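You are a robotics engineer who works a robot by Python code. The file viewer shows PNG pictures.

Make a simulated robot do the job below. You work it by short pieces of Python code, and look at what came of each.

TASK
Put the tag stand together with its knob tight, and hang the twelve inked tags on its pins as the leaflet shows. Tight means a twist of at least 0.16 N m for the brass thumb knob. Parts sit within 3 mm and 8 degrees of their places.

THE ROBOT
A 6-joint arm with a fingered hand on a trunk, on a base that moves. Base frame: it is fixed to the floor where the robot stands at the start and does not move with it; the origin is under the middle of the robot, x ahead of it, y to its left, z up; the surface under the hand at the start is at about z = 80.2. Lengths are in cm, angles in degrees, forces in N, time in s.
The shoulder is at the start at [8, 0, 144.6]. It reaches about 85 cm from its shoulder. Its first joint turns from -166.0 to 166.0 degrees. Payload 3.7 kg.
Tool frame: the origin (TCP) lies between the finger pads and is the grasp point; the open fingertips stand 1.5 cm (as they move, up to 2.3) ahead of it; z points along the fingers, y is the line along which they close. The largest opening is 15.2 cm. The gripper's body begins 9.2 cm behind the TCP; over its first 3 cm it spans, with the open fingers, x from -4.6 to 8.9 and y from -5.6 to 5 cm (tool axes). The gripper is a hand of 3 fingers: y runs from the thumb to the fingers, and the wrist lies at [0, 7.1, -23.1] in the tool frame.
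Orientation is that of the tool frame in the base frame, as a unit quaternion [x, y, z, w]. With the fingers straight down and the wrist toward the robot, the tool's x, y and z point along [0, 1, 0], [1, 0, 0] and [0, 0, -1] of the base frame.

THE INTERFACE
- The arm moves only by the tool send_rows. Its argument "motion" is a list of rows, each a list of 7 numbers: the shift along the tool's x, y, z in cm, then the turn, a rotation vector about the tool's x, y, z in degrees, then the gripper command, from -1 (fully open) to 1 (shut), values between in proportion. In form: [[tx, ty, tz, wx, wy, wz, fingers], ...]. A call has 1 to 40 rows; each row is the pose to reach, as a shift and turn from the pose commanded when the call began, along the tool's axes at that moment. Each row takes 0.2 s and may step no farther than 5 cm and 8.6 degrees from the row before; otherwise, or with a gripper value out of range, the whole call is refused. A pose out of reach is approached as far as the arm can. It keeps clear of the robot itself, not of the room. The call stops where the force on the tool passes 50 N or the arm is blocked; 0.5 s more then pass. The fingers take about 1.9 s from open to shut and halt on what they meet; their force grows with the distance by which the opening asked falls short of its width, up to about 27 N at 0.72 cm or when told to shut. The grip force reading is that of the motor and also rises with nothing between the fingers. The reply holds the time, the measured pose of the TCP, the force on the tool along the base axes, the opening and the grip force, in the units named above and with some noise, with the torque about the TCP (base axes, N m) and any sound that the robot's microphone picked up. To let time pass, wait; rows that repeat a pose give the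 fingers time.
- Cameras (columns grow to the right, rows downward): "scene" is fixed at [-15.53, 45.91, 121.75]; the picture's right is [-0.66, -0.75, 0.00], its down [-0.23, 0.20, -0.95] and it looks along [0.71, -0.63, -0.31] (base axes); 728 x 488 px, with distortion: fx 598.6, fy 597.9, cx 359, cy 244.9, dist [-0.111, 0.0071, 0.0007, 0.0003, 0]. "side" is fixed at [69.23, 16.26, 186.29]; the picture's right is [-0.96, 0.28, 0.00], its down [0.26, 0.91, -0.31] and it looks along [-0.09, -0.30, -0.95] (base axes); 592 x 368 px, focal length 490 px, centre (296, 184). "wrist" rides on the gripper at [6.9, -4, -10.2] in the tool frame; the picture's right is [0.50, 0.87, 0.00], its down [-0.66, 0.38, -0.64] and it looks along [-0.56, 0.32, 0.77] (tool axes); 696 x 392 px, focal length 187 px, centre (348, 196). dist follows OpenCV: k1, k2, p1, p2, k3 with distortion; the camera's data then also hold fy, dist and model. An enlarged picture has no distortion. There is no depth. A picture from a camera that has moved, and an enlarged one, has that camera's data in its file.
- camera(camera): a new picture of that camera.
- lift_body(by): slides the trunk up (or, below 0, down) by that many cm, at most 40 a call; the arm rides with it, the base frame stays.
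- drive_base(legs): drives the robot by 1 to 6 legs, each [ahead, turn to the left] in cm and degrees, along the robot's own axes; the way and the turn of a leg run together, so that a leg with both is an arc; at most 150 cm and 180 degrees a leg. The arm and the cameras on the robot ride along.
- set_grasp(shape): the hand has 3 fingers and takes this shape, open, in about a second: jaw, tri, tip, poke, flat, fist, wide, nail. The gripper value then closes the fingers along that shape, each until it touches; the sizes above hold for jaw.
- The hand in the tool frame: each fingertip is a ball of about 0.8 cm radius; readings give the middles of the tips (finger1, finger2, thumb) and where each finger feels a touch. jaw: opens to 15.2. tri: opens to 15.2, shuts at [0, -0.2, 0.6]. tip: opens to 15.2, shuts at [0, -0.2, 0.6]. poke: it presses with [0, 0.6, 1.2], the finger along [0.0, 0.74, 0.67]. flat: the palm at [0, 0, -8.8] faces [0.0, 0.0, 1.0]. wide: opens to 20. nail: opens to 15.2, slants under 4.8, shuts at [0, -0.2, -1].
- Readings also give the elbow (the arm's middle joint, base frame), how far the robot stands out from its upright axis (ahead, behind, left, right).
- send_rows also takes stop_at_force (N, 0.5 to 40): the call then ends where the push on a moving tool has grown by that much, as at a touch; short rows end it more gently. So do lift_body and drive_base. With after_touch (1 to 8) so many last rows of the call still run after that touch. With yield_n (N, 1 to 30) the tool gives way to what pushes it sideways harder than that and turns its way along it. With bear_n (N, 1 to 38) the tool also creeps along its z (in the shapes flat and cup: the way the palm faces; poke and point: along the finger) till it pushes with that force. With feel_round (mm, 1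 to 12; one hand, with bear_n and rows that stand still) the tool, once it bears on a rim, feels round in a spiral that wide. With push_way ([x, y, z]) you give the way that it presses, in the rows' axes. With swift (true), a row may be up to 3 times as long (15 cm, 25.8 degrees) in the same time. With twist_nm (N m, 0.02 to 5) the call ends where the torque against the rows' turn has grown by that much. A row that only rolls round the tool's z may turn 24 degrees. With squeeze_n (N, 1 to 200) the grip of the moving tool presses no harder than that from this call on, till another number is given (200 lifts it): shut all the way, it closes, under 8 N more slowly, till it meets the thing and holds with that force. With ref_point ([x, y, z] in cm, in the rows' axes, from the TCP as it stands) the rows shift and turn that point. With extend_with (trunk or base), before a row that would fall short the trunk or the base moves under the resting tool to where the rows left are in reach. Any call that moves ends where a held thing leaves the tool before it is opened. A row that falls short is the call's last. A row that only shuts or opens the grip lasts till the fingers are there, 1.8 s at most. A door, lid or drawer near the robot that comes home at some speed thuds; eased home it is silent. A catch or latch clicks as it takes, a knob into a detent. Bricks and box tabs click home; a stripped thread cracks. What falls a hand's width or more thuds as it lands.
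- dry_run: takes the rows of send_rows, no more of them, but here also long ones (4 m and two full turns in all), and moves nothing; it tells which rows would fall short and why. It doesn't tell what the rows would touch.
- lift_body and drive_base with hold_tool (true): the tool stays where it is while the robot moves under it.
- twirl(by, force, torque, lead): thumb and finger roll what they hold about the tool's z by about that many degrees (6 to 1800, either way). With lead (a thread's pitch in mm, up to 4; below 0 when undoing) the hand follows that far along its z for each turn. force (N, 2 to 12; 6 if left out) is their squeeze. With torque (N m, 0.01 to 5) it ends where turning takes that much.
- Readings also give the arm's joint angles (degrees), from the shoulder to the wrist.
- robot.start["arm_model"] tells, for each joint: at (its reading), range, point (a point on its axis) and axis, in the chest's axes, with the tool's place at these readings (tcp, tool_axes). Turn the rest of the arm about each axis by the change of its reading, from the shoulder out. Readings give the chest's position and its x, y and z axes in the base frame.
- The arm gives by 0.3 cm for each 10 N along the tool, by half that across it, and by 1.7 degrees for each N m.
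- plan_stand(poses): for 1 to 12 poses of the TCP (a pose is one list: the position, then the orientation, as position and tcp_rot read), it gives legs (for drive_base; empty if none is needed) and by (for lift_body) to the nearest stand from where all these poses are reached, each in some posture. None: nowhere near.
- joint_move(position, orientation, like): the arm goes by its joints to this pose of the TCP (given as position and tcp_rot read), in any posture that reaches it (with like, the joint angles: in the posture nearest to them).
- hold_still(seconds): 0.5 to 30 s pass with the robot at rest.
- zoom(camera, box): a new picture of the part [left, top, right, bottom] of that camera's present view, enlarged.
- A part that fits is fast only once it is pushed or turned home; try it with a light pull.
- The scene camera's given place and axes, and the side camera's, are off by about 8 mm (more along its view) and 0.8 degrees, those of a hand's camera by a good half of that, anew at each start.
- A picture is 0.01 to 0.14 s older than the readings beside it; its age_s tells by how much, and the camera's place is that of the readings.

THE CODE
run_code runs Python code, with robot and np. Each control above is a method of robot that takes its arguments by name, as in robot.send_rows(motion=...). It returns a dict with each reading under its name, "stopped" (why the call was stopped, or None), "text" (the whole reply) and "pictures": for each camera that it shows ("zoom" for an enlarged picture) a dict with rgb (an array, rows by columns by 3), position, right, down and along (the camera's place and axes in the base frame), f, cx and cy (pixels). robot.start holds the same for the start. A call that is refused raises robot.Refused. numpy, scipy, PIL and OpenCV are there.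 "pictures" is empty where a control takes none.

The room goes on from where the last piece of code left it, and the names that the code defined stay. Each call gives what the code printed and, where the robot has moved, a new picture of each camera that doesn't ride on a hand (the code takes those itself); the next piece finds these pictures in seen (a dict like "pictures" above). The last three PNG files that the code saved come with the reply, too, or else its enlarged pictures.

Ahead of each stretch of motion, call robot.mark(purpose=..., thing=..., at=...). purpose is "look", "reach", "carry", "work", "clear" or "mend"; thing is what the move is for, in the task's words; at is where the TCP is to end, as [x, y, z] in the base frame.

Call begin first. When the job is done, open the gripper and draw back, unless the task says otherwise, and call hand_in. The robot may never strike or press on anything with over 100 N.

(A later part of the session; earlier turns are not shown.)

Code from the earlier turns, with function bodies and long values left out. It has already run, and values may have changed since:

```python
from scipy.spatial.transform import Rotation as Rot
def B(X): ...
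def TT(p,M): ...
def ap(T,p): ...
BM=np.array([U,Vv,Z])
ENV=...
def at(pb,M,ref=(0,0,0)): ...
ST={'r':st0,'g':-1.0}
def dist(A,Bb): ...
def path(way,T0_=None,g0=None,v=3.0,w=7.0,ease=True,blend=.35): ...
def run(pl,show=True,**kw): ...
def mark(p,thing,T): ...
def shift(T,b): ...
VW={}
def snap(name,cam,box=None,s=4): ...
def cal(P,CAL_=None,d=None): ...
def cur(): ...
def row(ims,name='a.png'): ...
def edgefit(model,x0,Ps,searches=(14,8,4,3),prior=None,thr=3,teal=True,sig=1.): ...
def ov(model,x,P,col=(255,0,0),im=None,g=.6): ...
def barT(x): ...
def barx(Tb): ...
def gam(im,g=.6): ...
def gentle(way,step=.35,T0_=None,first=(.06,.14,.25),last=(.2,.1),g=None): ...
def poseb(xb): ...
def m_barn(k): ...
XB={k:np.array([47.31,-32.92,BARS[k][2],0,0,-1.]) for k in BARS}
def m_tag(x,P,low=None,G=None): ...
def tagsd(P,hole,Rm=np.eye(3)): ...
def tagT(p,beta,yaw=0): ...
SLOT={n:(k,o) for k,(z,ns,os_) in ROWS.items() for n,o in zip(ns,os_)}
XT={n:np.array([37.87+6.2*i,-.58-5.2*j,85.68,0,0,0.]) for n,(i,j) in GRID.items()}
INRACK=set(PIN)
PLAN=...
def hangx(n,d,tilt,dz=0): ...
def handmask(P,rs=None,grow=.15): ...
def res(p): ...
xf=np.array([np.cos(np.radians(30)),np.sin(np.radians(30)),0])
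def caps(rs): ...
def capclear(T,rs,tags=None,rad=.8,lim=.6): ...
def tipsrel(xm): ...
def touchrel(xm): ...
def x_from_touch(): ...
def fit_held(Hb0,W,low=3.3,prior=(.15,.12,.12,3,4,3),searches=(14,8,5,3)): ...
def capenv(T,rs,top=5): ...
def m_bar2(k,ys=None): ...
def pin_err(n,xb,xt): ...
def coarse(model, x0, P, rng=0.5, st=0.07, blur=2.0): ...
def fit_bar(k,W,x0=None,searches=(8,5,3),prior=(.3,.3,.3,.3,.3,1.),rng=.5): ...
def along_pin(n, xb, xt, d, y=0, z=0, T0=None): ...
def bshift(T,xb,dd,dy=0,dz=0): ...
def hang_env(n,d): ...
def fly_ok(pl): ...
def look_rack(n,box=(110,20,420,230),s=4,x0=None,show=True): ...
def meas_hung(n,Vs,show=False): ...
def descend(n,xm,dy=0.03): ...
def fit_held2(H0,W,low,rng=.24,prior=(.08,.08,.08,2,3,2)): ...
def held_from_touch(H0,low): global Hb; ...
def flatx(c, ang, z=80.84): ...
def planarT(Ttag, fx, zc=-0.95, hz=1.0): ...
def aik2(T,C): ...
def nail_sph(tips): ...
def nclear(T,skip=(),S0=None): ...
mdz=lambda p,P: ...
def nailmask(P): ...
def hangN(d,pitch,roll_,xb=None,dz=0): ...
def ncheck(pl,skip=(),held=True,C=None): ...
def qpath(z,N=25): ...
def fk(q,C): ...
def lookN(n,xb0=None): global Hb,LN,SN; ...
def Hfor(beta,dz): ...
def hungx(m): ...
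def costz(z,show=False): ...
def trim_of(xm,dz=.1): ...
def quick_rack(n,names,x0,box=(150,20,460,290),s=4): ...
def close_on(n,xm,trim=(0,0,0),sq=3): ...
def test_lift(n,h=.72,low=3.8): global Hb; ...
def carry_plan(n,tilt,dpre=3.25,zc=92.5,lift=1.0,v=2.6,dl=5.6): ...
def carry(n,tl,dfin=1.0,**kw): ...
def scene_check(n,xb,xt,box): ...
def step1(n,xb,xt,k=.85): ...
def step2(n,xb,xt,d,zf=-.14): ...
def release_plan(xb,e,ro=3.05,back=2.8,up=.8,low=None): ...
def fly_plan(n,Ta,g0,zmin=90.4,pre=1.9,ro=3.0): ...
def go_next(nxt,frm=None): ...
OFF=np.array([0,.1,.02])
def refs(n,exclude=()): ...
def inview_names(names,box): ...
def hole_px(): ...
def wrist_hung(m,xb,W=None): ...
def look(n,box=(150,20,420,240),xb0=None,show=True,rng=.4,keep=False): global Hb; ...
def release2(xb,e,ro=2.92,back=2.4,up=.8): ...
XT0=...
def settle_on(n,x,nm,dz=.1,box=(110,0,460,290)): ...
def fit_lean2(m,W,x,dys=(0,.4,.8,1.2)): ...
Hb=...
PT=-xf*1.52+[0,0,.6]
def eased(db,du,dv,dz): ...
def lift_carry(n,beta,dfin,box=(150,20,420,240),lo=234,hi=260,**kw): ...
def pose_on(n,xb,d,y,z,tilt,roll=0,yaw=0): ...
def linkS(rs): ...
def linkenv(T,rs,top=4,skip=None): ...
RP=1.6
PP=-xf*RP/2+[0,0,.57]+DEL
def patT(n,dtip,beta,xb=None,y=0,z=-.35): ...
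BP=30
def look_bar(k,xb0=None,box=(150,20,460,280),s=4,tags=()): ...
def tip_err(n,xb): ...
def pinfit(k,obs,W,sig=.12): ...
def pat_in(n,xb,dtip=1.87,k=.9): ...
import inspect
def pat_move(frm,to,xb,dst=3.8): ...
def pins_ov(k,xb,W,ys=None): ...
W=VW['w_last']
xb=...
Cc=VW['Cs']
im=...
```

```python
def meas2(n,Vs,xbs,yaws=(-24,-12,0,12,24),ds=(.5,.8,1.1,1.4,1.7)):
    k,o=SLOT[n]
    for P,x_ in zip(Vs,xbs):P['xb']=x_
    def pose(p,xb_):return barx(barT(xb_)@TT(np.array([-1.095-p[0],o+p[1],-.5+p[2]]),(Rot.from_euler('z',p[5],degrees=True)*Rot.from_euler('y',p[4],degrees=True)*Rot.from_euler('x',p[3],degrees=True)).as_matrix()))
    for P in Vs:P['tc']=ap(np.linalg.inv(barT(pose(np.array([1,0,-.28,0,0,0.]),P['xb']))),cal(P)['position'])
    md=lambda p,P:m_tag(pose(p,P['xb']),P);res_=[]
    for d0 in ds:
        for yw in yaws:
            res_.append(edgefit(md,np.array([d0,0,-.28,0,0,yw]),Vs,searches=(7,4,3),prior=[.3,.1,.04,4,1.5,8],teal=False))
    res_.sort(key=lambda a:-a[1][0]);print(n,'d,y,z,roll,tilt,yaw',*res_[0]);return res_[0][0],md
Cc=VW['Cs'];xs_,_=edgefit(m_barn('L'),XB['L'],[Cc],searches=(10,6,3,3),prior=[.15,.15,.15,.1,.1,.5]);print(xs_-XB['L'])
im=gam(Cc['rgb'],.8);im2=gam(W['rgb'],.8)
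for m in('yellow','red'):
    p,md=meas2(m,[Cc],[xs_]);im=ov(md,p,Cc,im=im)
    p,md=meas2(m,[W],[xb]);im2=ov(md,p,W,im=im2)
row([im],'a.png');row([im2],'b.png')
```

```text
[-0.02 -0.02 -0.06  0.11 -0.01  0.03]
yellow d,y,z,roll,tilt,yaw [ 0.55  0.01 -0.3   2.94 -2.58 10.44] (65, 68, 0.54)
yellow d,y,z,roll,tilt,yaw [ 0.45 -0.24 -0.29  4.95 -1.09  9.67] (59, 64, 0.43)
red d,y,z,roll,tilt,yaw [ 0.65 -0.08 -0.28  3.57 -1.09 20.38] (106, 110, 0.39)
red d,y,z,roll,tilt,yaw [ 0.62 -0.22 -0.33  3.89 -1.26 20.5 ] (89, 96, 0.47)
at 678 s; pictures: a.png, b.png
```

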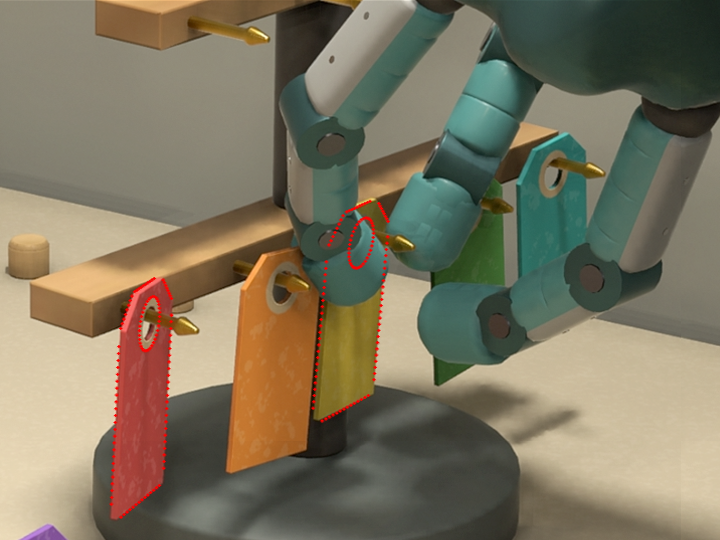

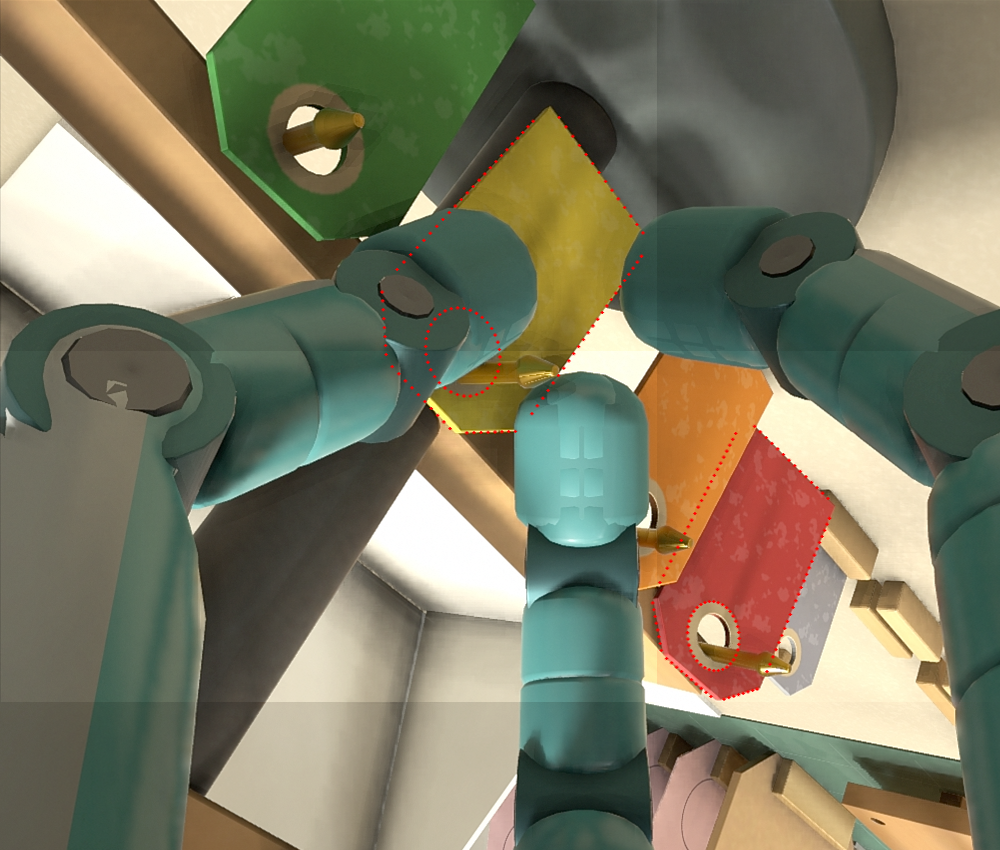

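```python
hang_env('green',1.05);hang_env('orange',1.49)
print(ENV['green'])
for b in(30,34,38,44):
  for z in(-.35,-.7):
    for y in(0,.12):
        T=patT('yellow',1.42,b,y=y,z=z);print(b,z,y,linkenv(T,[RP]*3,5,skip=('yellow',)))
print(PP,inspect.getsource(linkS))
```

```text
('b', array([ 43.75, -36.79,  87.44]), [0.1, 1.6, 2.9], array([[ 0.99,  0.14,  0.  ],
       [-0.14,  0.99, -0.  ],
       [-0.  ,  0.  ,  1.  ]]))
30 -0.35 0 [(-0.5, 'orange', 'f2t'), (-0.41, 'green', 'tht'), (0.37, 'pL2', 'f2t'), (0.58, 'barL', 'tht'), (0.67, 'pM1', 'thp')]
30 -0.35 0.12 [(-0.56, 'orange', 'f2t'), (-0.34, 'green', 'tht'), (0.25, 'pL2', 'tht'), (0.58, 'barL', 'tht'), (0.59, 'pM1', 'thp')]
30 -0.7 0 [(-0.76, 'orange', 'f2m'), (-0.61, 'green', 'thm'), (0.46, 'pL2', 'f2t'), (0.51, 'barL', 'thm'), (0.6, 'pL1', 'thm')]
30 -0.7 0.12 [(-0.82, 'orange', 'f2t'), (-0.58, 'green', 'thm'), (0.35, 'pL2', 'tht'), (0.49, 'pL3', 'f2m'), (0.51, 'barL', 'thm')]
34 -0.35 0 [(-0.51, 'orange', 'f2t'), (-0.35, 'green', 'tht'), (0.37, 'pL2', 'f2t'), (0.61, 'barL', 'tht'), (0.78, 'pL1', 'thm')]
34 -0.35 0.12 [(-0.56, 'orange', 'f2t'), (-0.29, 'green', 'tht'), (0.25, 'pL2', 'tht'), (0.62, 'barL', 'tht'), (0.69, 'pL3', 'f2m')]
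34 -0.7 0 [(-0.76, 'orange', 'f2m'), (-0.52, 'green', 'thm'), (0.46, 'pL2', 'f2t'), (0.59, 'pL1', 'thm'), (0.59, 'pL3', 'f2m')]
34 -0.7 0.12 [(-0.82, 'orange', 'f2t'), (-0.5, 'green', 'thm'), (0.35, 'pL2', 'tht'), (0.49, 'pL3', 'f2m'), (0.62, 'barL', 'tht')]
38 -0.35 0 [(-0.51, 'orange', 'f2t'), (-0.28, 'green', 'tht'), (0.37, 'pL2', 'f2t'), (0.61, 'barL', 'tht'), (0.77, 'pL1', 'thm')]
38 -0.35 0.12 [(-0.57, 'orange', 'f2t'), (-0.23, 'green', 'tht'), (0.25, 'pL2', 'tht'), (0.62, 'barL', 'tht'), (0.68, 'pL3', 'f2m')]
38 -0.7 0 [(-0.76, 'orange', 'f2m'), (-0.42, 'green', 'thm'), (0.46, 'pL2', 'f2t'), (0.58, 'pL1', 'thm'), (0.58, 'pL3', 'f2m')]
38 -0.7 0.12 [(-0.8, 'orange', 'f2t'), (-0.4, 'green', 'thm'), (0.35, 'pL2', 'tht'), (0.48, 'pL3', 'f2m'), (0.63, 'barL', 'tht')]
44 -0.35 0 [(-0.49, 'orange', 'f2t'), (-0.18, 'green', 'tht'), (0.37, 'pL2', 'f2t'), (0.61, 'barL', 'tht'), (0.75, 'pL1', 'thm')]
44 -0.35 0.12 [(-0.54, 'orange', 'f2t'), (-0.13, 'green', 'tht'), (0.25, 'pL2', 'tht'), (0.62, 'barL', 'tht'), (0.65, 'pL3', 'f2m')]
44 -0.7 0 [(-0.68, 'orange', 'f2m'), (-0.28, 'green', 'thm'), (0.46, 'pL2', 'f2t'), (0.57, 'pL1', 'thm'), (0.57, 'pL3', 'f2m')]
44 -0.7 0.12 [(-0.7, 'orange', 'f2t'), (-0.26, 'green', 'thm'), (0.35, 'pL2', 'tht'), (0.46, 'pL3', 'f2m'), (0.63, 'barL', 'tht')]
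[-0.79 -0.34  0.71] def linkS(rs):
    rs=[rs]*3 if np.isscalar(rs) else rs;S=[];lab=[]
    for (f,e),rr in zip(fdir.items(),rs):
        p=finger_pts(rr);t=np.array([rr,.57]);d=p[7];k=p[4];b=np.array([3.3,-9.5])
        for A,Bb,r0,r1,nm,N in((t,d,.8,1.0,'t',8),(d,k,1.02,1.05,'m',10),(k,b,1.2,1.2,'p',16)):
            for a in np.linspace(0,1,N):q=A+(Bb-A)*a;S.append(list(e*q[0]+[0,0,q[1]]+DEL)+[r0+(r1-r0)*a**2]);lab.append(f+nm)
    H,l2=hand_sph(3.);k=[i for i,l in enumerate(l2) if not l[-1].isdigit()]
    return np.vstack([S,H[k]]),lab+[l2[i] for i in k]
at 678 s; pictures: none, as the robot has not moved
```

```python
def hung_x(n,p,xb_=None):
    k,o=SLOT[n];xb_=XB[k] if xb_ is None else xb_
    return barx(barT(xb_)@TT(np.array([-1.095-p[0],o+p[1],-.5+p[2]]),(Rot.from_euler('z',p[5],degrees=True)*Rot.from_euler('y',p[4],degrees=True)*Rot.from_euler('x',p[3],degrees=True)).as_matrix()))
HP={'teal':np.array([.8,.15,-.3,-6,0,0]),'green':np.array([1.08,.15,-.3,-5.8,0,0]),'yellow':np.array([.5,-.12,-.29,4,-1.5,10]),'orange':np.array([1.47,-.15,-.28,5,0,1.3]),'red':np.array([.63,-.12,-.3,3.7,-1,20.4])}
def linktags(T,rs,names,lim=.6):
    S,lab=linkS(rs);P=ap(T,S[:,:3])@BM.T;o={}
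    for m in names:
        xx=hung_x(m,HP[m]);d=tagsd(P,xx[:3],Rot.from_rotvec(np.radians(xx[3:])).as_matrix())-S[:,3]
        for f in('th','f2','f1'):
            i=[j for j,l in enumerate(lab) if l.startswith(f)];j=i[np.argmin(d[i])]
            if d[j]<lim:o[lab[j]+'-'+m]=round(float(d[j]),2)
    return o
print('now',linktags(patT('yellow',1.85,30,y=.1,z=-.28),[RP]*3,HP))
for b in(30,40):
  for z in(-.35,0,.2):
    for y in(0,.15):
        T=patT('yellow',1.42,b,y=y,z=z);print(b,z,y,linktags(T,[RP]*3,HP),linkenv(T,[RP]*3,3))
```

```text
now {'thm-green': 0.25, 'f2t-yellow': 0.17, 'f2m-orange': -0.05}
30 -0.35 0 {'thm-green': -0.05, 'tht-yellow': 0.23, 'f2t-yellow': -0.25, 'f2m-orange': -0.11} [(0.37, 'pL2', 'f2t'), (0.58, 'barL', 'tht'), (0.67, 'pM1', 'thp')]
30 -0.35 0.15 {'thm-green': 0.05, 'tht-yellow': 0.2, 'f2t-yellow': -0.25, 'f2m-orange': -0.2} [(0.22, 'pL2', 'tht'), (0.57, 'pM1', 'thp'), (0.58, 'barL', 'tht')]
30 0 0 {'thm-green': 0.23, 'tht-yellow': 0.22, 'f2t-yellow': -0.26, 'f2m-orange': 0.18} [(0.37, 'pL2', 'f2t'), (0.58, 'pM1', 'thp'), (0.61, 'barL', 'tht')]
30 0 0.15 {'thm-green': 0.31, 'tht-yellow': 0.19, 'f2t-yellow': -0.25, 'f2t-orange': 0.08} [(0.22, 'pL2', 'tht'), (0.47, 'pM1', 'thp'), (0.61, 'barL', 'tht')]
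30 0.2 0 {'tht-green': 0.38, 'tht-yellow': 0.21, 'f2t-yellow': -0.24, 'f2t-orange': 0.33} [(0.37, 'pL2', 'f2t'), (0.55, 'pM1', 'thp'), (0.61, 'barL', 'tht')]
30 0.2 0.15 {'thm-green': 0.47, 'tht-yellow': 0.19, 'f2t-yellow': -0.22, 'f2t-orange': 0.24} [(0.22, 'pL2', 'tht'), (0.43, 'pM1', 'thp'), (0.61, 'barL', 'tht')]
40 -0.35 0 {'thm-green': 0.05, 'tht-yellow': 0.23, 'f2t-yellow': -0.25, 'f2m-orange': -0.11} [(0.37, 'pL2', 'f2t'), (0.62, 'barL', 'tht'), (0.77, 'pL1', 'thm')]
40 -0.35 0.15 {'thm-green': 0.14, 'tht-yellow': 0.2, 'f2t-yellow': -0.25, 'f2m-orange': -0.2} [(0.22, 'pL2', 'tht'), (0.62, 'barL', 'tht'), (0.65, 'pL3', 'f2m')]
40 0 0 {'tht-green': 0.29, 'tht-yellow': 0.22, 'f2t-yellow': -0.26, 'f2m-orange': 0.16} [(0.37, 'pL2', 'f2t'), (0.62, 'barL', 'tht'), (0.97, 'spP', 'tht')]
40 0 0.15 {'thm-green': 0.37, 'tht-yellow': 0.19, 'f2t-yellow': -0.25, 'f2t-orange': 0.07} [(0.22, 'pL2', 'tht'), (0.62, 'barL', 'tht'), (0.89, 'pL3', 'f2m')]
40 0.2 0 {'tht-green': 0.43, 'tht-yellow': 0.21, 'f2t-yellow': -0.24, 'f2t-orange': 0.32} [(0.37, 'pL2', 'f2t'), (0.62, 'barL', 'tht'), (0.97, 'spP', 'tht')]
40 0.2 0.15 {'tht-green': 0.52, 'tht-yellow': 0.19, 'f2t-yellow': -0.22, 'f2t-orange': 0.23} [(0.22, 'pL2', 'tht'), (0.62, 'barL', 'tht'), (0.9, 'spP', 'tht')]
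at 678 s; pictures: none, as the robot has not moved
```

```python
e=np.array([1.86,.11,-.27]);Tc_=cur()
pl=[(bshift(Tc_,xb,d-e[0],-e[1]*f,(.08-e[2])*f),ST['g']) for d,f in((1.83,.5),(1.72,.9),(1.58,1),(1.48,1),(1.44,1),(1.44,1))]
mark('work','yellow tag',pl[-1][0]);r=run(pl,stop_at_force=2.8);print(r.get('touch'),tip_err('yellow',xb))
W=snap('w_last','wrist',[230,120,430,290],5);row([pins_ov('L',xb,W)],'a.png')
Cc=snap('Cs','scene',[330,215,450,305],6);row([Cc['rgb']],'b.png')
p,md=meas2('yellow',[Cc],[xs_],yaws=(-8,0,8),ds=(.3,.5,.7))
```

```text
t 679.3 B [ 42.94 -32.28  89.81] F [-0.41  0.01  0.  ] open 1.64 gf 0.0 q [26.5, 7.8, 0.0, 87.0, -28.5, -40.7, -116.4] zc 142.75 ["joints allow a turn about the tool's z of: [320.0, -20.0]", 'stops so far: 1']
None [1.54 0.04 0.04]
yellow d,y,z,roll,tilt,yaw [ 0.43 -0.15 -0.28  5.12 -0.48  4.79] (75, 78, 0.35)
at 679 s; pictures: scene, side, a.png, b.png
```

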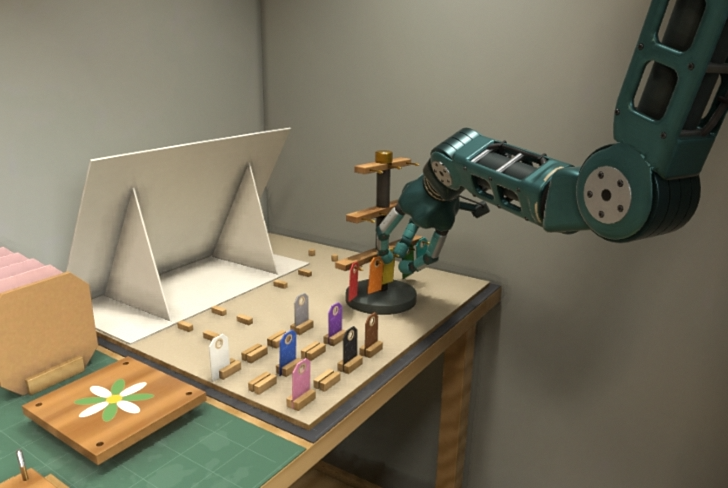

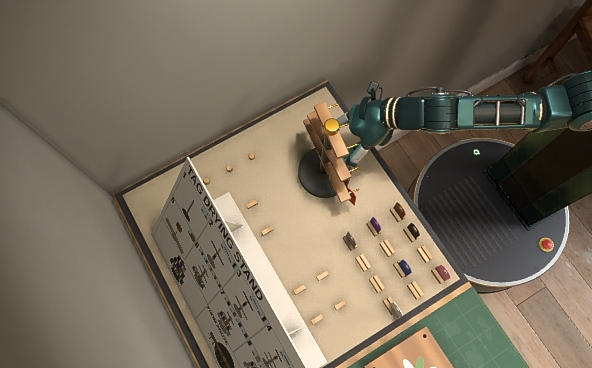

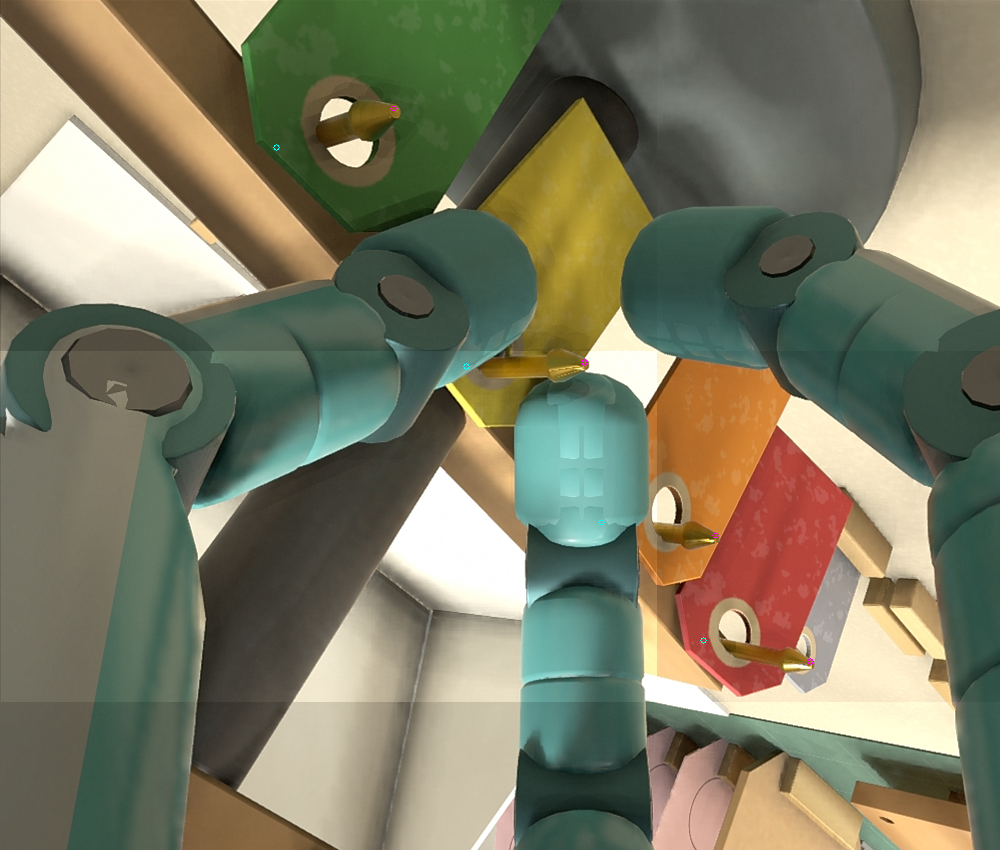

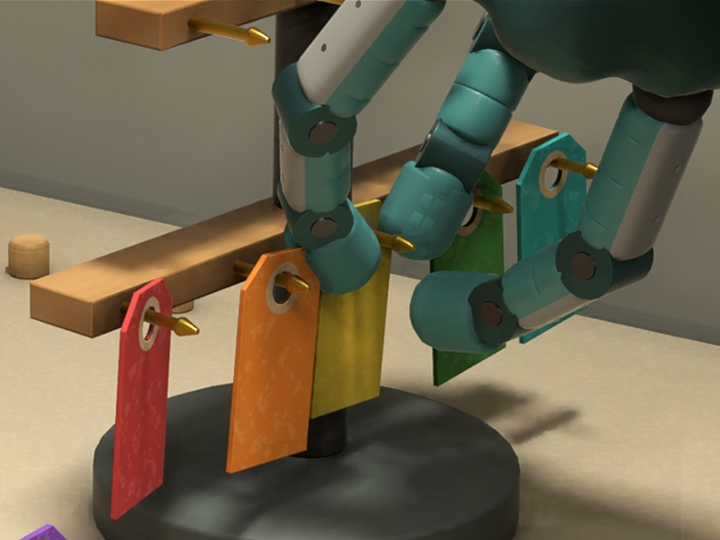

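```python
HP['yellow']=np.array([.43,-.15,-.28,5,0,4.8]);hang_env('yellow',.45);hang_env('red',.65)
def pat_move(frm,to,xb,dst=3.8,z=.05):
    Tc_=cur();e=tip_err(frm,xb);Tg=patT(to,dst,BP,xb,z=z);y=-e[1]*.6
    pl=gentle([bshift(Tc_,xb,.55,y)],step=.4,first=(.15,),last=())
    pl+=path([(bshift(Tc_,xb,dst+.1-e[0],y,0),None),(Tg,None)],T0_=pl[-1][0],v=1.8);pl+=[pl[-1]]
    print(min(linkenv(T,[RP]*3,1)[0] for T,g in pl[3:]),[linktags(T,[RP]*3,[m for m in HP if m!=frm],.2) for T,g in pl])
    mark('reach',to+' tag',Tg);return run(pl)
def pat_in(n,xb,dtip=1.87,k=.9,z=.05):
    e=tip_err(n,xb);Tc_=cur();ds=[d for d in(e[0]-.15,e[0]-.5) if d>dtip+1.3]+[dtip+d for d in(1.15,.83,.58,.35,.18,.06,0,0)];pl=[]
    for i,d in enumerate(ds):
        f=min(1,(i+1)/2)*k;pl.append((bshift(Tc_,xb,d-e[0],-e[1]*f,(z-e[2])*f),ST['g']))
    mark('work',n+' tag',pl[-1][0]);r=run(pl,stop_at_force=2.8);print(r.get('touch'),r['fingertips']);return r
print(linktags(patT('red',1.5,30,z=.05),[RP]*3,HP),linkenv(patT('red',1.5,30,z=.05),[RP]*3))
pat_move('yellow','red',xb)
W=snap('w_last','wrist',[200,100,400,270],5);row([pins_ov('L',xb,W)],'a.png');print(tip_err('red',xb))
Cc=snap('Cs','scene',[330,215,450,305],6);row([Cc['rgb']],'b.png')
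```

```text
{'tht-orange': 0.39, 'tht-red': 0.35, 'f2t-red': -0.57} [(0.37, 'pL4', 'f2t'), (0.5, 'pM3', 'thp'), (0.69, 'barL', 'tht'), (1.05, 'pL3', 'thm')]
(0.29, 'pL2', 'tht') [{'f2t-orange': 0.11}, {'f2t-orange': 0.17}, {}, {}, {}, {}, {}, {}, {}, {}, {}, {}]
t 682.0 B [ 41.96 -23.25  89.97] F [0.03 0.1  0.1 ] open 1.64 gf 0.1 q [11.8, 1.2, 0.0, 95.3, -41.5, -50.8, -100.7] zc 142.75 ["joints allow a turn about the tool's z of: [300.0, -30.0]", 'stops so far: 1']
[ 3.62 -0.21  0.11]
at 682 s; pictures: scene, side, a.png, b.png
```

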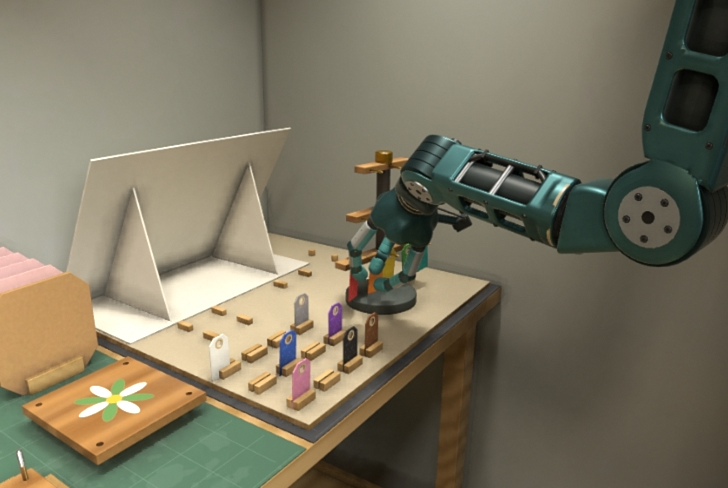

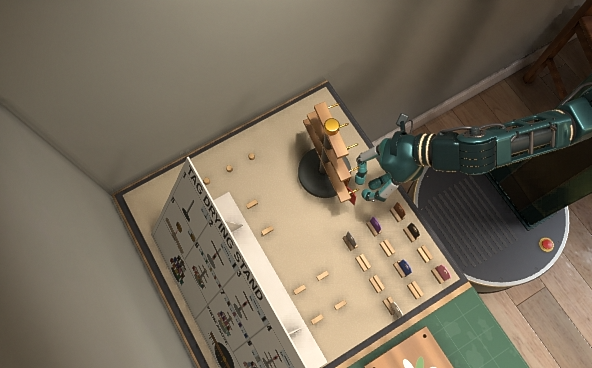

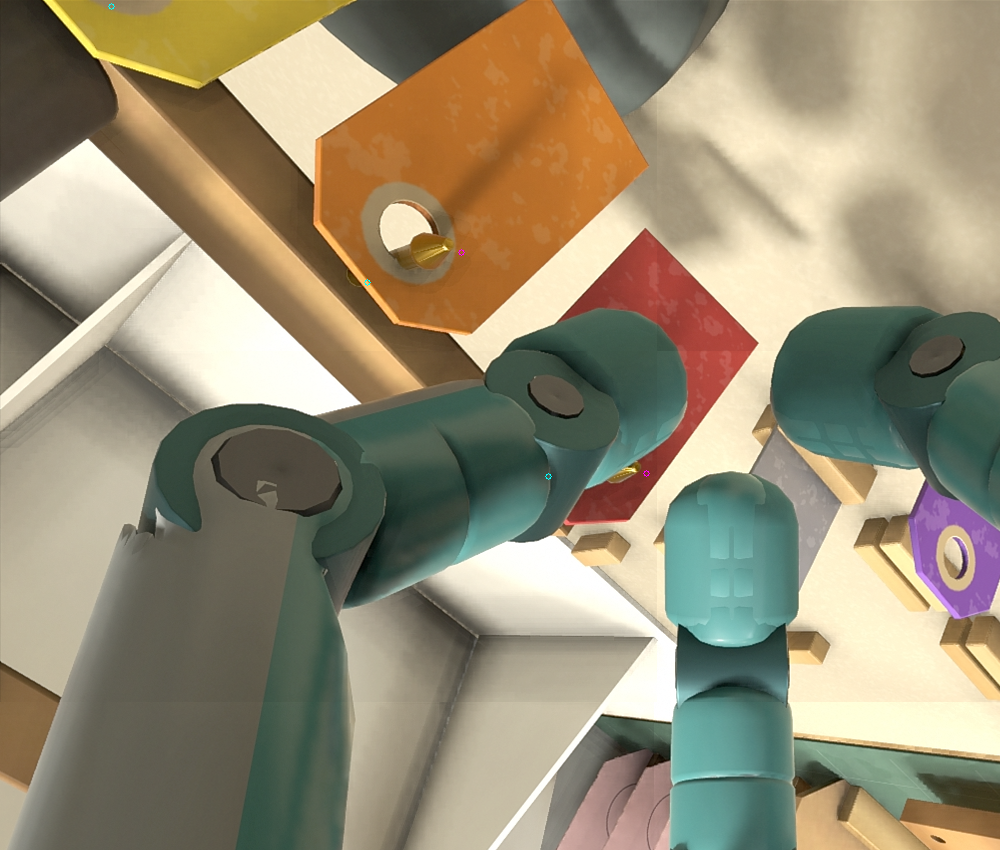

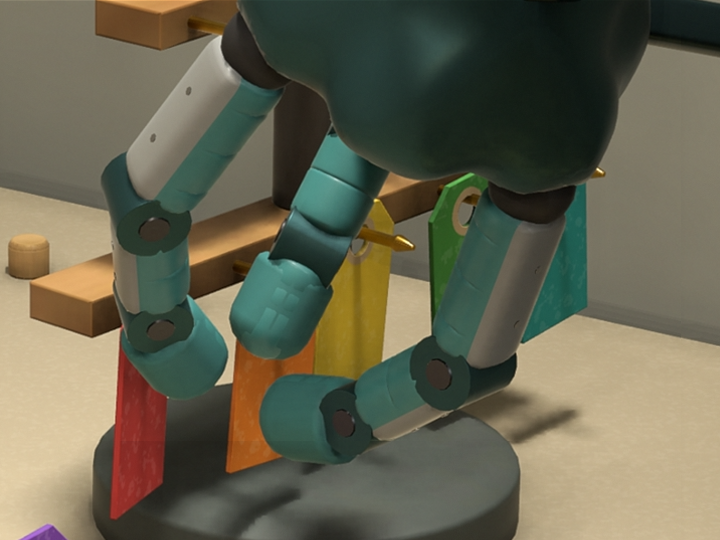

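```python
W=VW['w_last']
xb=pinfit('L',[(4.42,np.array([452,244])),(8.84,np.array([641,468]))],W,sig=.2);print(tip_err('red',xb))
def pat_in(n,xb,dtip=1.87,k=.9,z=.05,db=0,go=True):
    e=tip_err(n,xb);Tc_=cur();ds=[d for d in(e[0]-.15,e[0]-.5) if d>dtip+1.3]+[dtip+d for d in(1.15,.83,.58,.35,.18,.06,0,0)];pl=[]
    ax=barT(xb)[:3,1];p0=ap(Tc_,PP)
    for i,d in enumerate(ds):
        f=min(1,(i+1)/2)*k;T=at(B(p0),Rot.from_rotvec(-ax*np.radians(db)*min(1,(i+1)/3)).as_matrix()@Tc_[:3,:3],PP)
        pl.append((bshift(T,xb,d-e[0],-e[1]*f,(z-e[2])*f),ST['g']))
    if not go:return pl
    mark('work',n+' tag',pl[-1][0]);r=run(pl,stop_at_force=2.8);print(r.get('touch'),r['fingertips']);return r
pl=pat_in('red',xb,1.45,db=4,go=False)
print(dist(cur(),pl[0][0]),dist(pl[-1][0],patT('red',1.45,34,xb,z=.05)),dist(pl[-1][0],patT('red',1.45,26,xb,z=.05)));print(linkenv(pl[-1][0],[RP]*3))
```

```text
[-0.03 -0.03  0.03  0.07] [ 0.1 -0.  -0.1  0.  -0.1 -0.2  0.2  0.2]
[ 3.57 -0.04  0.06]
(np.float64(0.15033235696809782), np.float64(1.333333333333331)) (np.float64(0.00740235935809294), np.float64(0.5276683805885332)) (np.float64(0.1501314879539451), np.float64(7.805033497234125))
[(0.32, 'pL4', 'f2t'), (0.67, 'barL', 'f2t'), (0.81, 'pM3', 'thp'), (1.05, 'pL3', 'thm')]
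at 682 s; pictures: none, as the robot has not moved
```

```python
r=pat_in('red',xb,1.45,db=4);print(tip_err('red',xb))
W=snap('w_last','wrist',[200,100,400,270],5);row([pins_ov('L',xb,W)],'a.png')
Cc=snap('Cs','scene',[330,215,450,305],6);row([Cc['rgb']],'b.png')
p,md=meas2('red',[Cc],[xs_],yaws=(-8,0,8),ds=(.3,.5,.7))
```

```text
t 684.1 B [ 43.93 -23.47  89.93] F [ 0.   0.  -0.6] open 1.64 gf 0.0 q [11.6, 2.6, 0.0, 91.3, -45.4, -46.1, -94.3] zc 142.75 ["joints allow a turn about the tool's z of: [300.0, -30.0]", 'stops so far: 1']
None [[1.4, 0.87, 0.63], [-1.43, 0.85, 0.46], [0.01, -1.72, 0.58]]
[1.62 0.11 0.14]
red d,y,z,roll,tilt,yaw [ 0.45 -0.12 -0.28  4.44 -1.28 -1.24] (41, 48, 0.59)
at 684 s; pictures: scene, side, a.png, b.png
```

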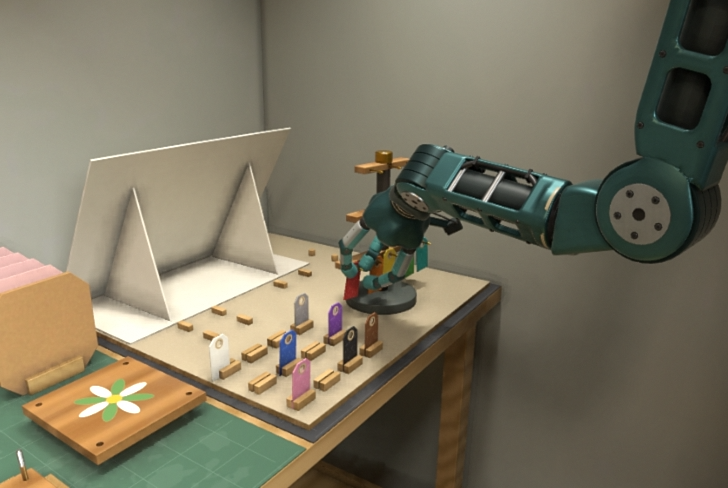

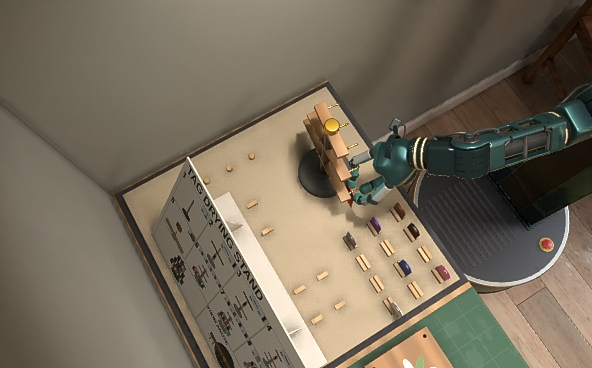

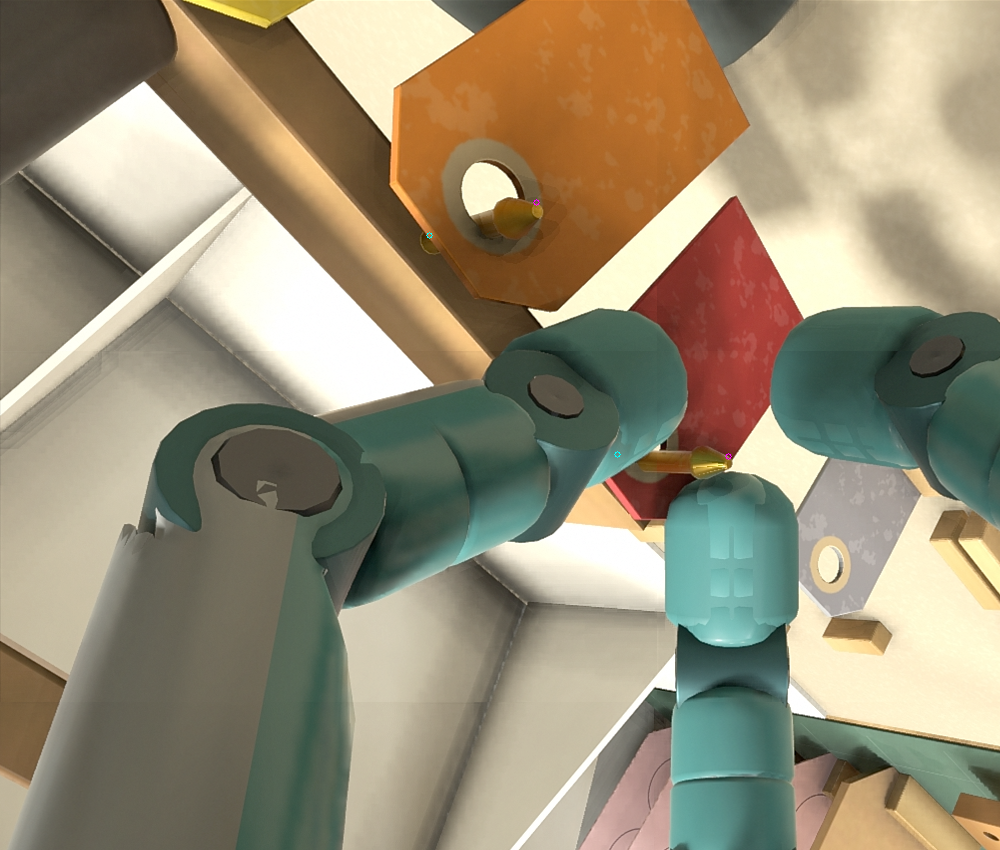

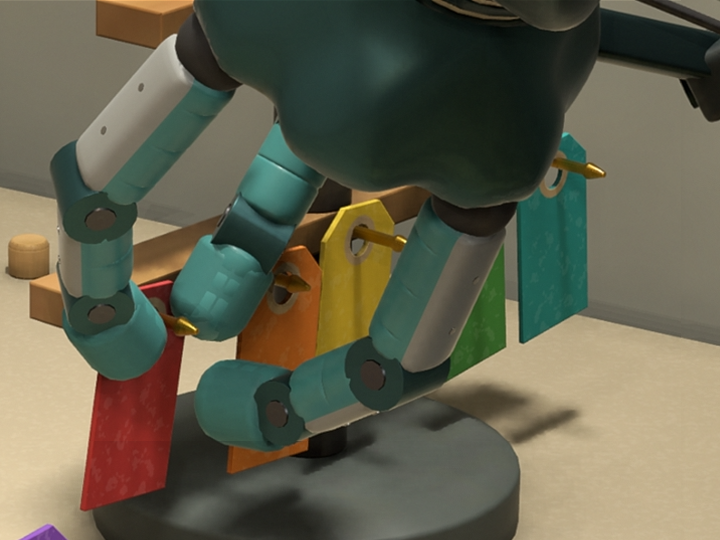

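```python
HP['red']=np.array([.45,-.12,-.28,4.4,0,0]);hang_env('red',.45)
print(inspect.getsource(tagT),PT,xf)
def nomH(b,dz,off=0):
    x=np.r_[XT0['pink'][:3],0,0,0];return np.linalg.inv(tagT(x[:3]+[off,0,dz],b))@barT(x)
Hb_keep=Hb.copy()
for m in('pink','blue','black','white'):HP[m]=np.array([.4,0,-.28,0,0,0.])
for n,d in(('pink',.95),('blue',.95),('brown',1.4),('purple',1.4),('black',.95),('white',.95),('grey',1.4)):
    for b in(22,26,30,34):
        Hb=nomH(b-2,-.12);T=poseb(hangx(n,d,2,-.12))
        print(n,b,linkenv(T,[1.7,3.0,3.0],3),linktags(T,[1.7,3.0,3.0],[m for m in HP if m!=n and (d>1 or SLOT[m][0]=='L')],.4))
for m in('pink','blue','black','white'):HP.pop(m)
Hb=Hb_keep
```

```text
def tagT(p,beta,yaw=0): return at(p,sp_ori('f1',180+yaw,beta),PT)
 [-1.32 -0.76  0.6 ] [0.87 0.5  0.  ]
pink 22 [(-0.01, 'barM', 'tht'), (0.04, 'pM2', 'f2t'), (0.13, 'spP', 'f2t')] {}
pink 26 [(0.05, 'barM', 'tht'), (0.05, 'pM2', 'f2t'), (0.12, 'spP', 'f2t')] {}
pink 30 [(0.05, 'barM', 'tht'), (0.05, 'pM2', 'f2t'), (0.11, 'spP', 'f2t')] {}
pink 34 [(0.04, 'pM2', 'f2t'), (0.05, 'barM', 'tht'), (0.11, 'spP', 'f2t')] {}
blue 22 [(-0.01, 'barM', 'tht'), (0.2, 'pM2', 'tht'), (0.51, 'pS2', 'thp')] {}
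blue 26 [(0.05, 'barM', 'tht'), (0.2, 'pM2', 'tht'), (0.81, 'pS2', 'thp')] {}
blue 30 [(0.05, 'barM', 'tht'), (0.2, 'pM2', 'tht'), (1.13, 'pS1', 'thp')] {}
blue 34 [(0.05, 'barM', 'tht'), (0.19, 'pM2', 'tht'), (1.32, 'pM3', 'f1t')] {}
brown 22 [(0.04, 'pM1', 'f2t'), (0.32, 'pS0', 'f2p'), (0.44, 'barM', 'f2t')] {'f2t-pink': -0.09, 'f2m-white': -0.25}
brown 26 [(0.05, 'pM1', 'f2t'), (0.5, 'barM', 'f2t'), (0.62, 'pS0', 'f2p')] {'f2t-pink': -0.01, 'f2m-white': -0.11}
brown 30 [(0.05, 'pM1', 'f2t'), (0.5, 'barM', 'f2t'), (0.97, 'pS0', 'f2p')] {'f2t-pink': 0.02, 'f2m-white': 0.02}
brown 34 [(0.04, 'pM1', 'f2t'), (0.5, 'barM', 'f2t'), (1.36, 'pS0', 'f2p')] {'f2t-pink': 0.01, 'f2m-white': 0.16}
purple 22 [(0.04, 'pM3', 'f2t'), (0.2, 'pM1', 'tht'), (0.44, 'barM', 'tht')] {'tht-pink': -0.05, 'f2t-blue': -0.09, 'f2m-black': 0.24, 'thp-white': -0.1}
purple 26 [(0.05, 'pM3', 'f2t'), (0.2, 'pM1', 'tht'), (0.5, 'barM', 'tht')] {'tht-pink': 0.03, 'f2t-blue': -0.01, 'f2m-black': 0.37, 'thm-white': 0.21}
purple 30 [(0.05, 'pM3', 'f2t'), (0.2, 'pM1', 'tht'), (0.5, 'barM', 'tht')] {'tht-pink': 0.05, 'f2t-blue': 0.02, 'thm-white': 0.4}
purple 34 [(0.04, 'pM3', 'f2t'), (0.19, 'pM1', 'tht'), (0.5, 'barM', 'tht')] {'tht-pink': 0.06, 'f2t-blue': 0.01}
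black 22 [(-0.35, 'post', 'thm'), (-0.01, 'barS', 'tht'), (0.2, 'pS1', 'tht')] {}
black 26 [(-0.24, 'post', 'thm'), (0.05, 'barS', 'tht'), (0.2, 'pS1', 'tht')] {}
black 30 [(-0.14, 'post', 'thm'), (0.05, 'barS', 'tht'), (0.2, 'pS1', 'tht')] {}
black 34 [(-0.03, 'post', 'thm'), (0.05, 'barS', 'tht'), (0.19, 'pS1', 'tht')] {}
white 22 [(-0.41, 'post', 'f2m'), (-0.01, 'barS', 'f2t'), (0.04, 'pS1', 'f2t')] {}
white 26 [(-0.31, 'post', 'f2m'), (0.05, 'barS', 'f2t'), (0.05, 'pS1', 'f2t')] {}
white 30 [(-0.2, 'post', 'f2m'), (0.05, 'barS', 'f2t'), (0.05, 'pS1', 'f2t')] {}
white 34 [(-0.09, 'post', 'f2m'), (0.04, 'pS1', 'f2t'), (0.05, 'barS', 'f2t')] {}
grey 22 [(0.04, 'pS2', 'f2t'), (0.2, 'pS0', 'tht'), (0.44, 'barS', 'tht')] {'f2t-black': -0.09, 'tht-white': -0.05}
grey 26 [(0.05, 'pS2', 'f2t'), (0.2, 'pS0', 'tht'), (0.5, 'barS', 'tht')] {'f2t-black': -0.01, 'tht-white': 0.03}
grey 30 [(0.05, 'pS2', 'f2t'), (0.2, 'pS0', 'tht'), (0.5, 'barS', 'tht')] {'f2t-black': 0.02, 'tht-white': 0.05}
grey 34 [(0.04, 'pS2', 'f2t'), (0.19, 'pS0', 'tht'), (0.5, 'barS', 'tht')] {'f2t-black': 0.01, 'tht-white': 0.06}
at 684 s; pictures: none, as the robot has not moved
```

```python
print({k:ENV[k] for k in ENV if k in('post','knob','spP')})
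for n,d in(('pink',1.45),('blue',1.45),('brown',1.62),('purple',1.62),('black',1.45),('white',1.45),('grey',1.62)):
    for b in(20,24,28):
        Hb=nomH(b-2,-.12);T=poseb(hangx(n,d,2,-.12))
        print(n,b,[c for c in linkenv(T,[1.7,2.95,2.95],8) if c[2][-1]!='t' or c[1][0]!='p'][:3])
for n in('pink','blue','black','white'):
    for b in(30,34,38):print('pat',n,b,linkenv(patT(n,1.3,b,z=0),[RP]*3,4))
Hb=Hb_keep
for n,gone in(('pink',()),('blue',('pink',)),('brown',('pink','blue')),('purple',('pink','blue','brown')),('black',('pink','blue','brown','purple')),('white',('pink','blue','brown','purple','black')),('grey',('pink','blue','brown','purple','black','white'))):
    for b in(20,24,28):
        T=tagT(XT[n][:3]+[0,0,-.12],b);print(n,b,capclear(T,[3.,3,3],{m:XT[m] for m in INRACK if m not in gone and m!=n},rad=1.0),linkenv(shift(T,OFF),[3.,3,3],2,skip=tuple(INRACK)))
```

```text
{'post': ('c', array([ 46.5 , -32.72]), 1.4, 104.4, 106.2), 'spP': ('c', array([ 46.5 , -32.72]), 1.1, 82.8, 103.45)}
pink 20 [(0.34, 'pS1', 'f2p'), (0.37, 'pS0', 'thp'), (0.47, 'barM', 'tht')]
pink 24 [(0.54, 'barM', 'tht'), (0.63, 'spP', 'f2t'), (0.65, 'pS1', 'f2p')]
pink 28 [(0.58, 'barM', 'tht'), (0.62, 'spP', 'f2t'), (0.98, 'pS0', 'thp')]
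blue 20 [(0.47, 'barM', 'tht'), (0.65, 'pS2', 'thp'), (0.9, 'spP', 'thp')]
blue 24 [(0.54, 'barM', 'tht'), (0.96, 'pS2', 'thp'), (1.02, 'pS1', 'thp')]
blue 28 [(0.58, 'barM', 'tht'), (1.18, 'pS1', 'thp'), (1.3, 'pS2', 'thp')]
brown 20 [(0.28, 'pS0', 'f2p'), (0.63, 'barM', 'f2t'), (0.95, 'spP', 'f2p')]
brown 24 [(0.59, 'pS0', 'f2p'), (0.71, 'barM', 'f2t'), (1.23, 'pS1', 'f2p')]
brown 28 [(0.75, 'barM', 'f2t'), (0.94, 'pS0', 'f2p'), (1.37, 'pS1', 'f2p')]
purple 20 [(0.6, 'pS1', 'thp'), (0.6, 'pS2', 'f2p'), (0.63, 'barM', 'tht')]
purple 24 [(0.71, 'barM', 'tht'), (0.77, 'spP', 'tht'), (0.91, 'pS1', 'thp')]
purple 28 [(0.75, 'barM', 'tht'), (0.76, 'spP', 'tht'), (1.16, 'pS0', 'thp')]
black 20 [(0.09, 'post', 'thm'), (0.47, 'barS', 'tht'), (1.15, 'spP', 'tht')]
black 24 [(0.2, 'post', 'thm'), (0.54, 'barS', 'tht'), (1.19, 'spP', 'tht')]
black 28 [(0.31, 'post', 'thm'), (0.58, 'barS', 'tht'), (1.21, 'spP', 'tht')]
white 20 [(0.04, 'post', 'f2m'), (0.47, 'barS', 'f2t'), (1.06, 'spP', 'f2t')]
white 24 [(0.15, 'post', 'f2m'), (0.54, 'barS', 'f2t'), (1.09, 'spP', 'f2t')]
white 28 [(0.26, 'post', 'f2m'), (0.58, 'barS', 'f2t'), (1.11, 'spP', 'f2t')]
grey 20 [(0.63, 'barS', 'tht'), (1.73, 'spP', 'tht')]
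grey 24 [(0.71, 'barS', 'tht'), (1.72, 'spP', 'tht')]
grey 28 [(0.75, 'barS', 'tht'), (1.72, 'spP', 'tht')]
pat pink 30 [(0.37, 'pM1', 'f2t'), (0.38, 'spP', 'f2m'), (0.4, 'pS1', 'f2p'), (0.49, 'barM', 'tht')]
pat pink 34 [(0.37, 'pM1', 'f2t'), (0.49, 'spP', 'f2m'), (0.5, 'barM', 'tht'), (0.74, 'pS1', 'f2p')]
pat pink 38 [(0.37, 'pM1', 'f2t'), (0.5, 'barM', 'tht'), (0.59, 'spP', 'f2t'), (1.0, 'pM0', 'thm')]
pat blue 30 [(0.37, 'pM3', 'f2t'), (0.49, 'barM', 'tht'), (0.85, 'pS2', 'thp'), (1.02, 'pM2', 'thm')]
pat blue 34 [(0.37, 'pM3', 'f2t'), (0.5, 'barM', 'tht'), (1.01, 'pM2', 'thm'), (1.17, 'pS2', 'thp')]
pat blue 38 [(0.37, 'pM3', 'f2t'), (0.5, 'barM', 'tht'), (1.0, 'pM2', 'thm'), (1.48, 'pS1', 'thp')]
pat black 30 [(0.37, 'pS2', 'f2t'), (0.47, 'post', 'thm'), (0.49, 'barS', 'tht'), (1.02, 'pS1', 'thm')]
pat black 34 [(0.37, 'pS2', 'f2t'), (0.5, 'barS', 'tht'), (0.61, 'post', 'thm'), (1.01, 'pS1', 'thm')]
pat black 38 [(0.37, 'pS2', 'f2t'), (0.5, 'barS', 'tht'), (0.72, 'post', 'thm'), (1.0, 'pS1', 'thm')]
pat white 30 [(0.37, 'pS0', 'f2t'), (0.47, 'post', 'f2m'), (0.49, 'barS', 'f2t'), (1.02, 'pS1', 'f2m')]
pat white 34 [(0.37, 'pS0', 'f2t'), (0.5, 'barS', 'f2t'), (0.61, 'post', 'f2m'), (1.01, 'pS1', 'f2m')]
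pat white 38 [(0.37, 'pS0', 'f2t'), (0.5, 'barS', 'f2t'), (0.72, 'post', 'f2m'), (1.0, 'pS1', 'f2m')]
pink 20 {} [(2.4, 'table', 'f1t'), (2.81, 'hpink', 'tht')]
pink 24 {} [(2.11, 'table', 'f1t'), (2.75, 'hpink', 'f1t')]
pink 28 {} [(1.84, 'table', 'f1t'), (2.49, 'hpink', 'f1t')]
blue 20 {} [(1.36, 'horange', 'f1t'), (2.4, 'table', 'f1t')]
blue 24 {} [(1.15, 'horange', 'f1t'), (2.11, 'table', 'f1t')]
blue 28 {} [(0.92, 'horange', 'f1t'), (1.84, 'table', 'f1t')]
brown 20 {'f2-black': -0.34} [(2.4, 'table', 'f1t'), (2.8, 'hblack', 'f2t')]
brown 24 {'f2-black': -0.34} [(2.11, 'table', 'f1t'), (2.55, 'hbrown', 'f1t')]
brown 28 {'f2-black': -0.34} [(1.84, 'table', 'f1t'), (2.29, 'hbrown', 'f1t')]
purple 20 {} [(1.06, 'pL4', 'thp'), (1.44, 'hbrown', 'f1t')]
purple 24 {} [(1.13, 'pL4', 'thp'), (1.23, 'hbrown', 'f1t')]
purple 28 {} [(0.98, 'hbrown', 'f1t'), (1.23, 'pL4', 'thp')]
black 20 {} [(2.4, 'table', 'f1t'), (2.8, 'hblack', 'tht')]
black 24 {} [(2.11, 'table', 'f1t'), (2.57, 'hblack', 'f1t')]
black 28 {} [(1.84, 'table', 'f1t'), (2.31, 'hblack', 'f1t')]
white 20 {} [(1.45, 'hred', 'f1t'), (2.4, 'table', 'f1t')]
white 24 {} [(1.24, 'hred', 'f1t'), (2.11, 'table', 'f1t')]
white 28 {} [(0.99, 'hred', 'f1t'), (1.84, 'table', 'f1t')]
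grey 20 {} [(0.86, 'barL', 'thp'), (1.42, 'hpurple', 'f1t')]
grey 24 {} [(0.71, 'barL', 'thp'), (1.21, 'hpurple', 'f1t')]
grey 28 {} [(0.6, 'barL', 'thp'), (0.97, 'hpurple', 'f1t')]
at 684 s; pictures: none, as the robot has not moved
```

```python
PLAN.update({'pink':(24,-.12,0,26,1.45),'blue':(22,-.12,0,24,1.45),'brown':(24,-.12,0,26,1.62),'purple':(24,-.12,0,26,1.62),'black':(28,-.12,0,30,1.55),'white':(28,-.12,0,30,1.55),'grey':(20,-.12,0,22,1.62)})
Cc=snap('Cr','scene',[200,285,390,415],5);xs=np.array([.02,.1,-.01]);im=gam(Cc['rgb'],.8);new={}
for m in sorted(INRACK):
    new[m]=fit_lean2(m,Cc,xs,dys=(-.4,0,.4,.8,1.2));print('   was',XT[m]-XT0[m],'now',new[m]-XT0[m])
    Cc['tc']=ap(np.linalg.inv(barT(new[m])),cal(Cc)['position']);im=ov(lambda x,P:m_tag(x,P,3.3),new[m]+np.r_[xs,0,0,0],Cc,im=im)
row([im],'a.png')
```

```text
black (array([-0.01,  0.02, -0.14]), (102, 104, 0.49))
   was [0. 0. 0. 0. 0. 0.] now [-0.02  0.02  0.    0.   -0.14  0.  ]
blue (array([ 0.03,  0.31, -3.12]), (96, 100, 0.48))
   was [-0.19  0.31  0.    0.   -2.39  0.  ] now [-0.23  0.31  0.    0.   -3.12  0.  ]
brown (array([-0.01,  0.  , -0.16]), (99, 100, 0.43))
   was [0. 0. 0. 0. 0. 0.] now [-0.02  0.    0.    0.   -0.16  0.  ]
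grey (array([-0.  , -0.04,  0.14]), (106, 106, 0.29))
   was [-0.03 -0.07  0.    0.   -0.    0.  ] now [ 0.01 -0.04  0.    0.    0.14  0.  ]
pink (array([ 0.05,  0.04, -3.23]), (100, 101, 0.37))
   was [-0.22  0.04  0.    0.   -3.2   0.  ] now [-0.22  0.04  0.    0.   -3.23  0.  ]
purple (array([-0.01, -0.01, -0.09]), (102, 102, 0.39))
   was [0. 0. 0. 0. 0. 0.] now [-0.01 -0.01  0.    0.   -0.09  0.  ]
white (array([ 0.05,  1.15, -0.28]), (101, 102, 0.49))
   was [ 0.03  0.66  0.    0.   -0.41  0.  ] now [ 0.02  1.15  0.    0.   -0.28  0.  ]
at 684 s; pictures: a.png
```

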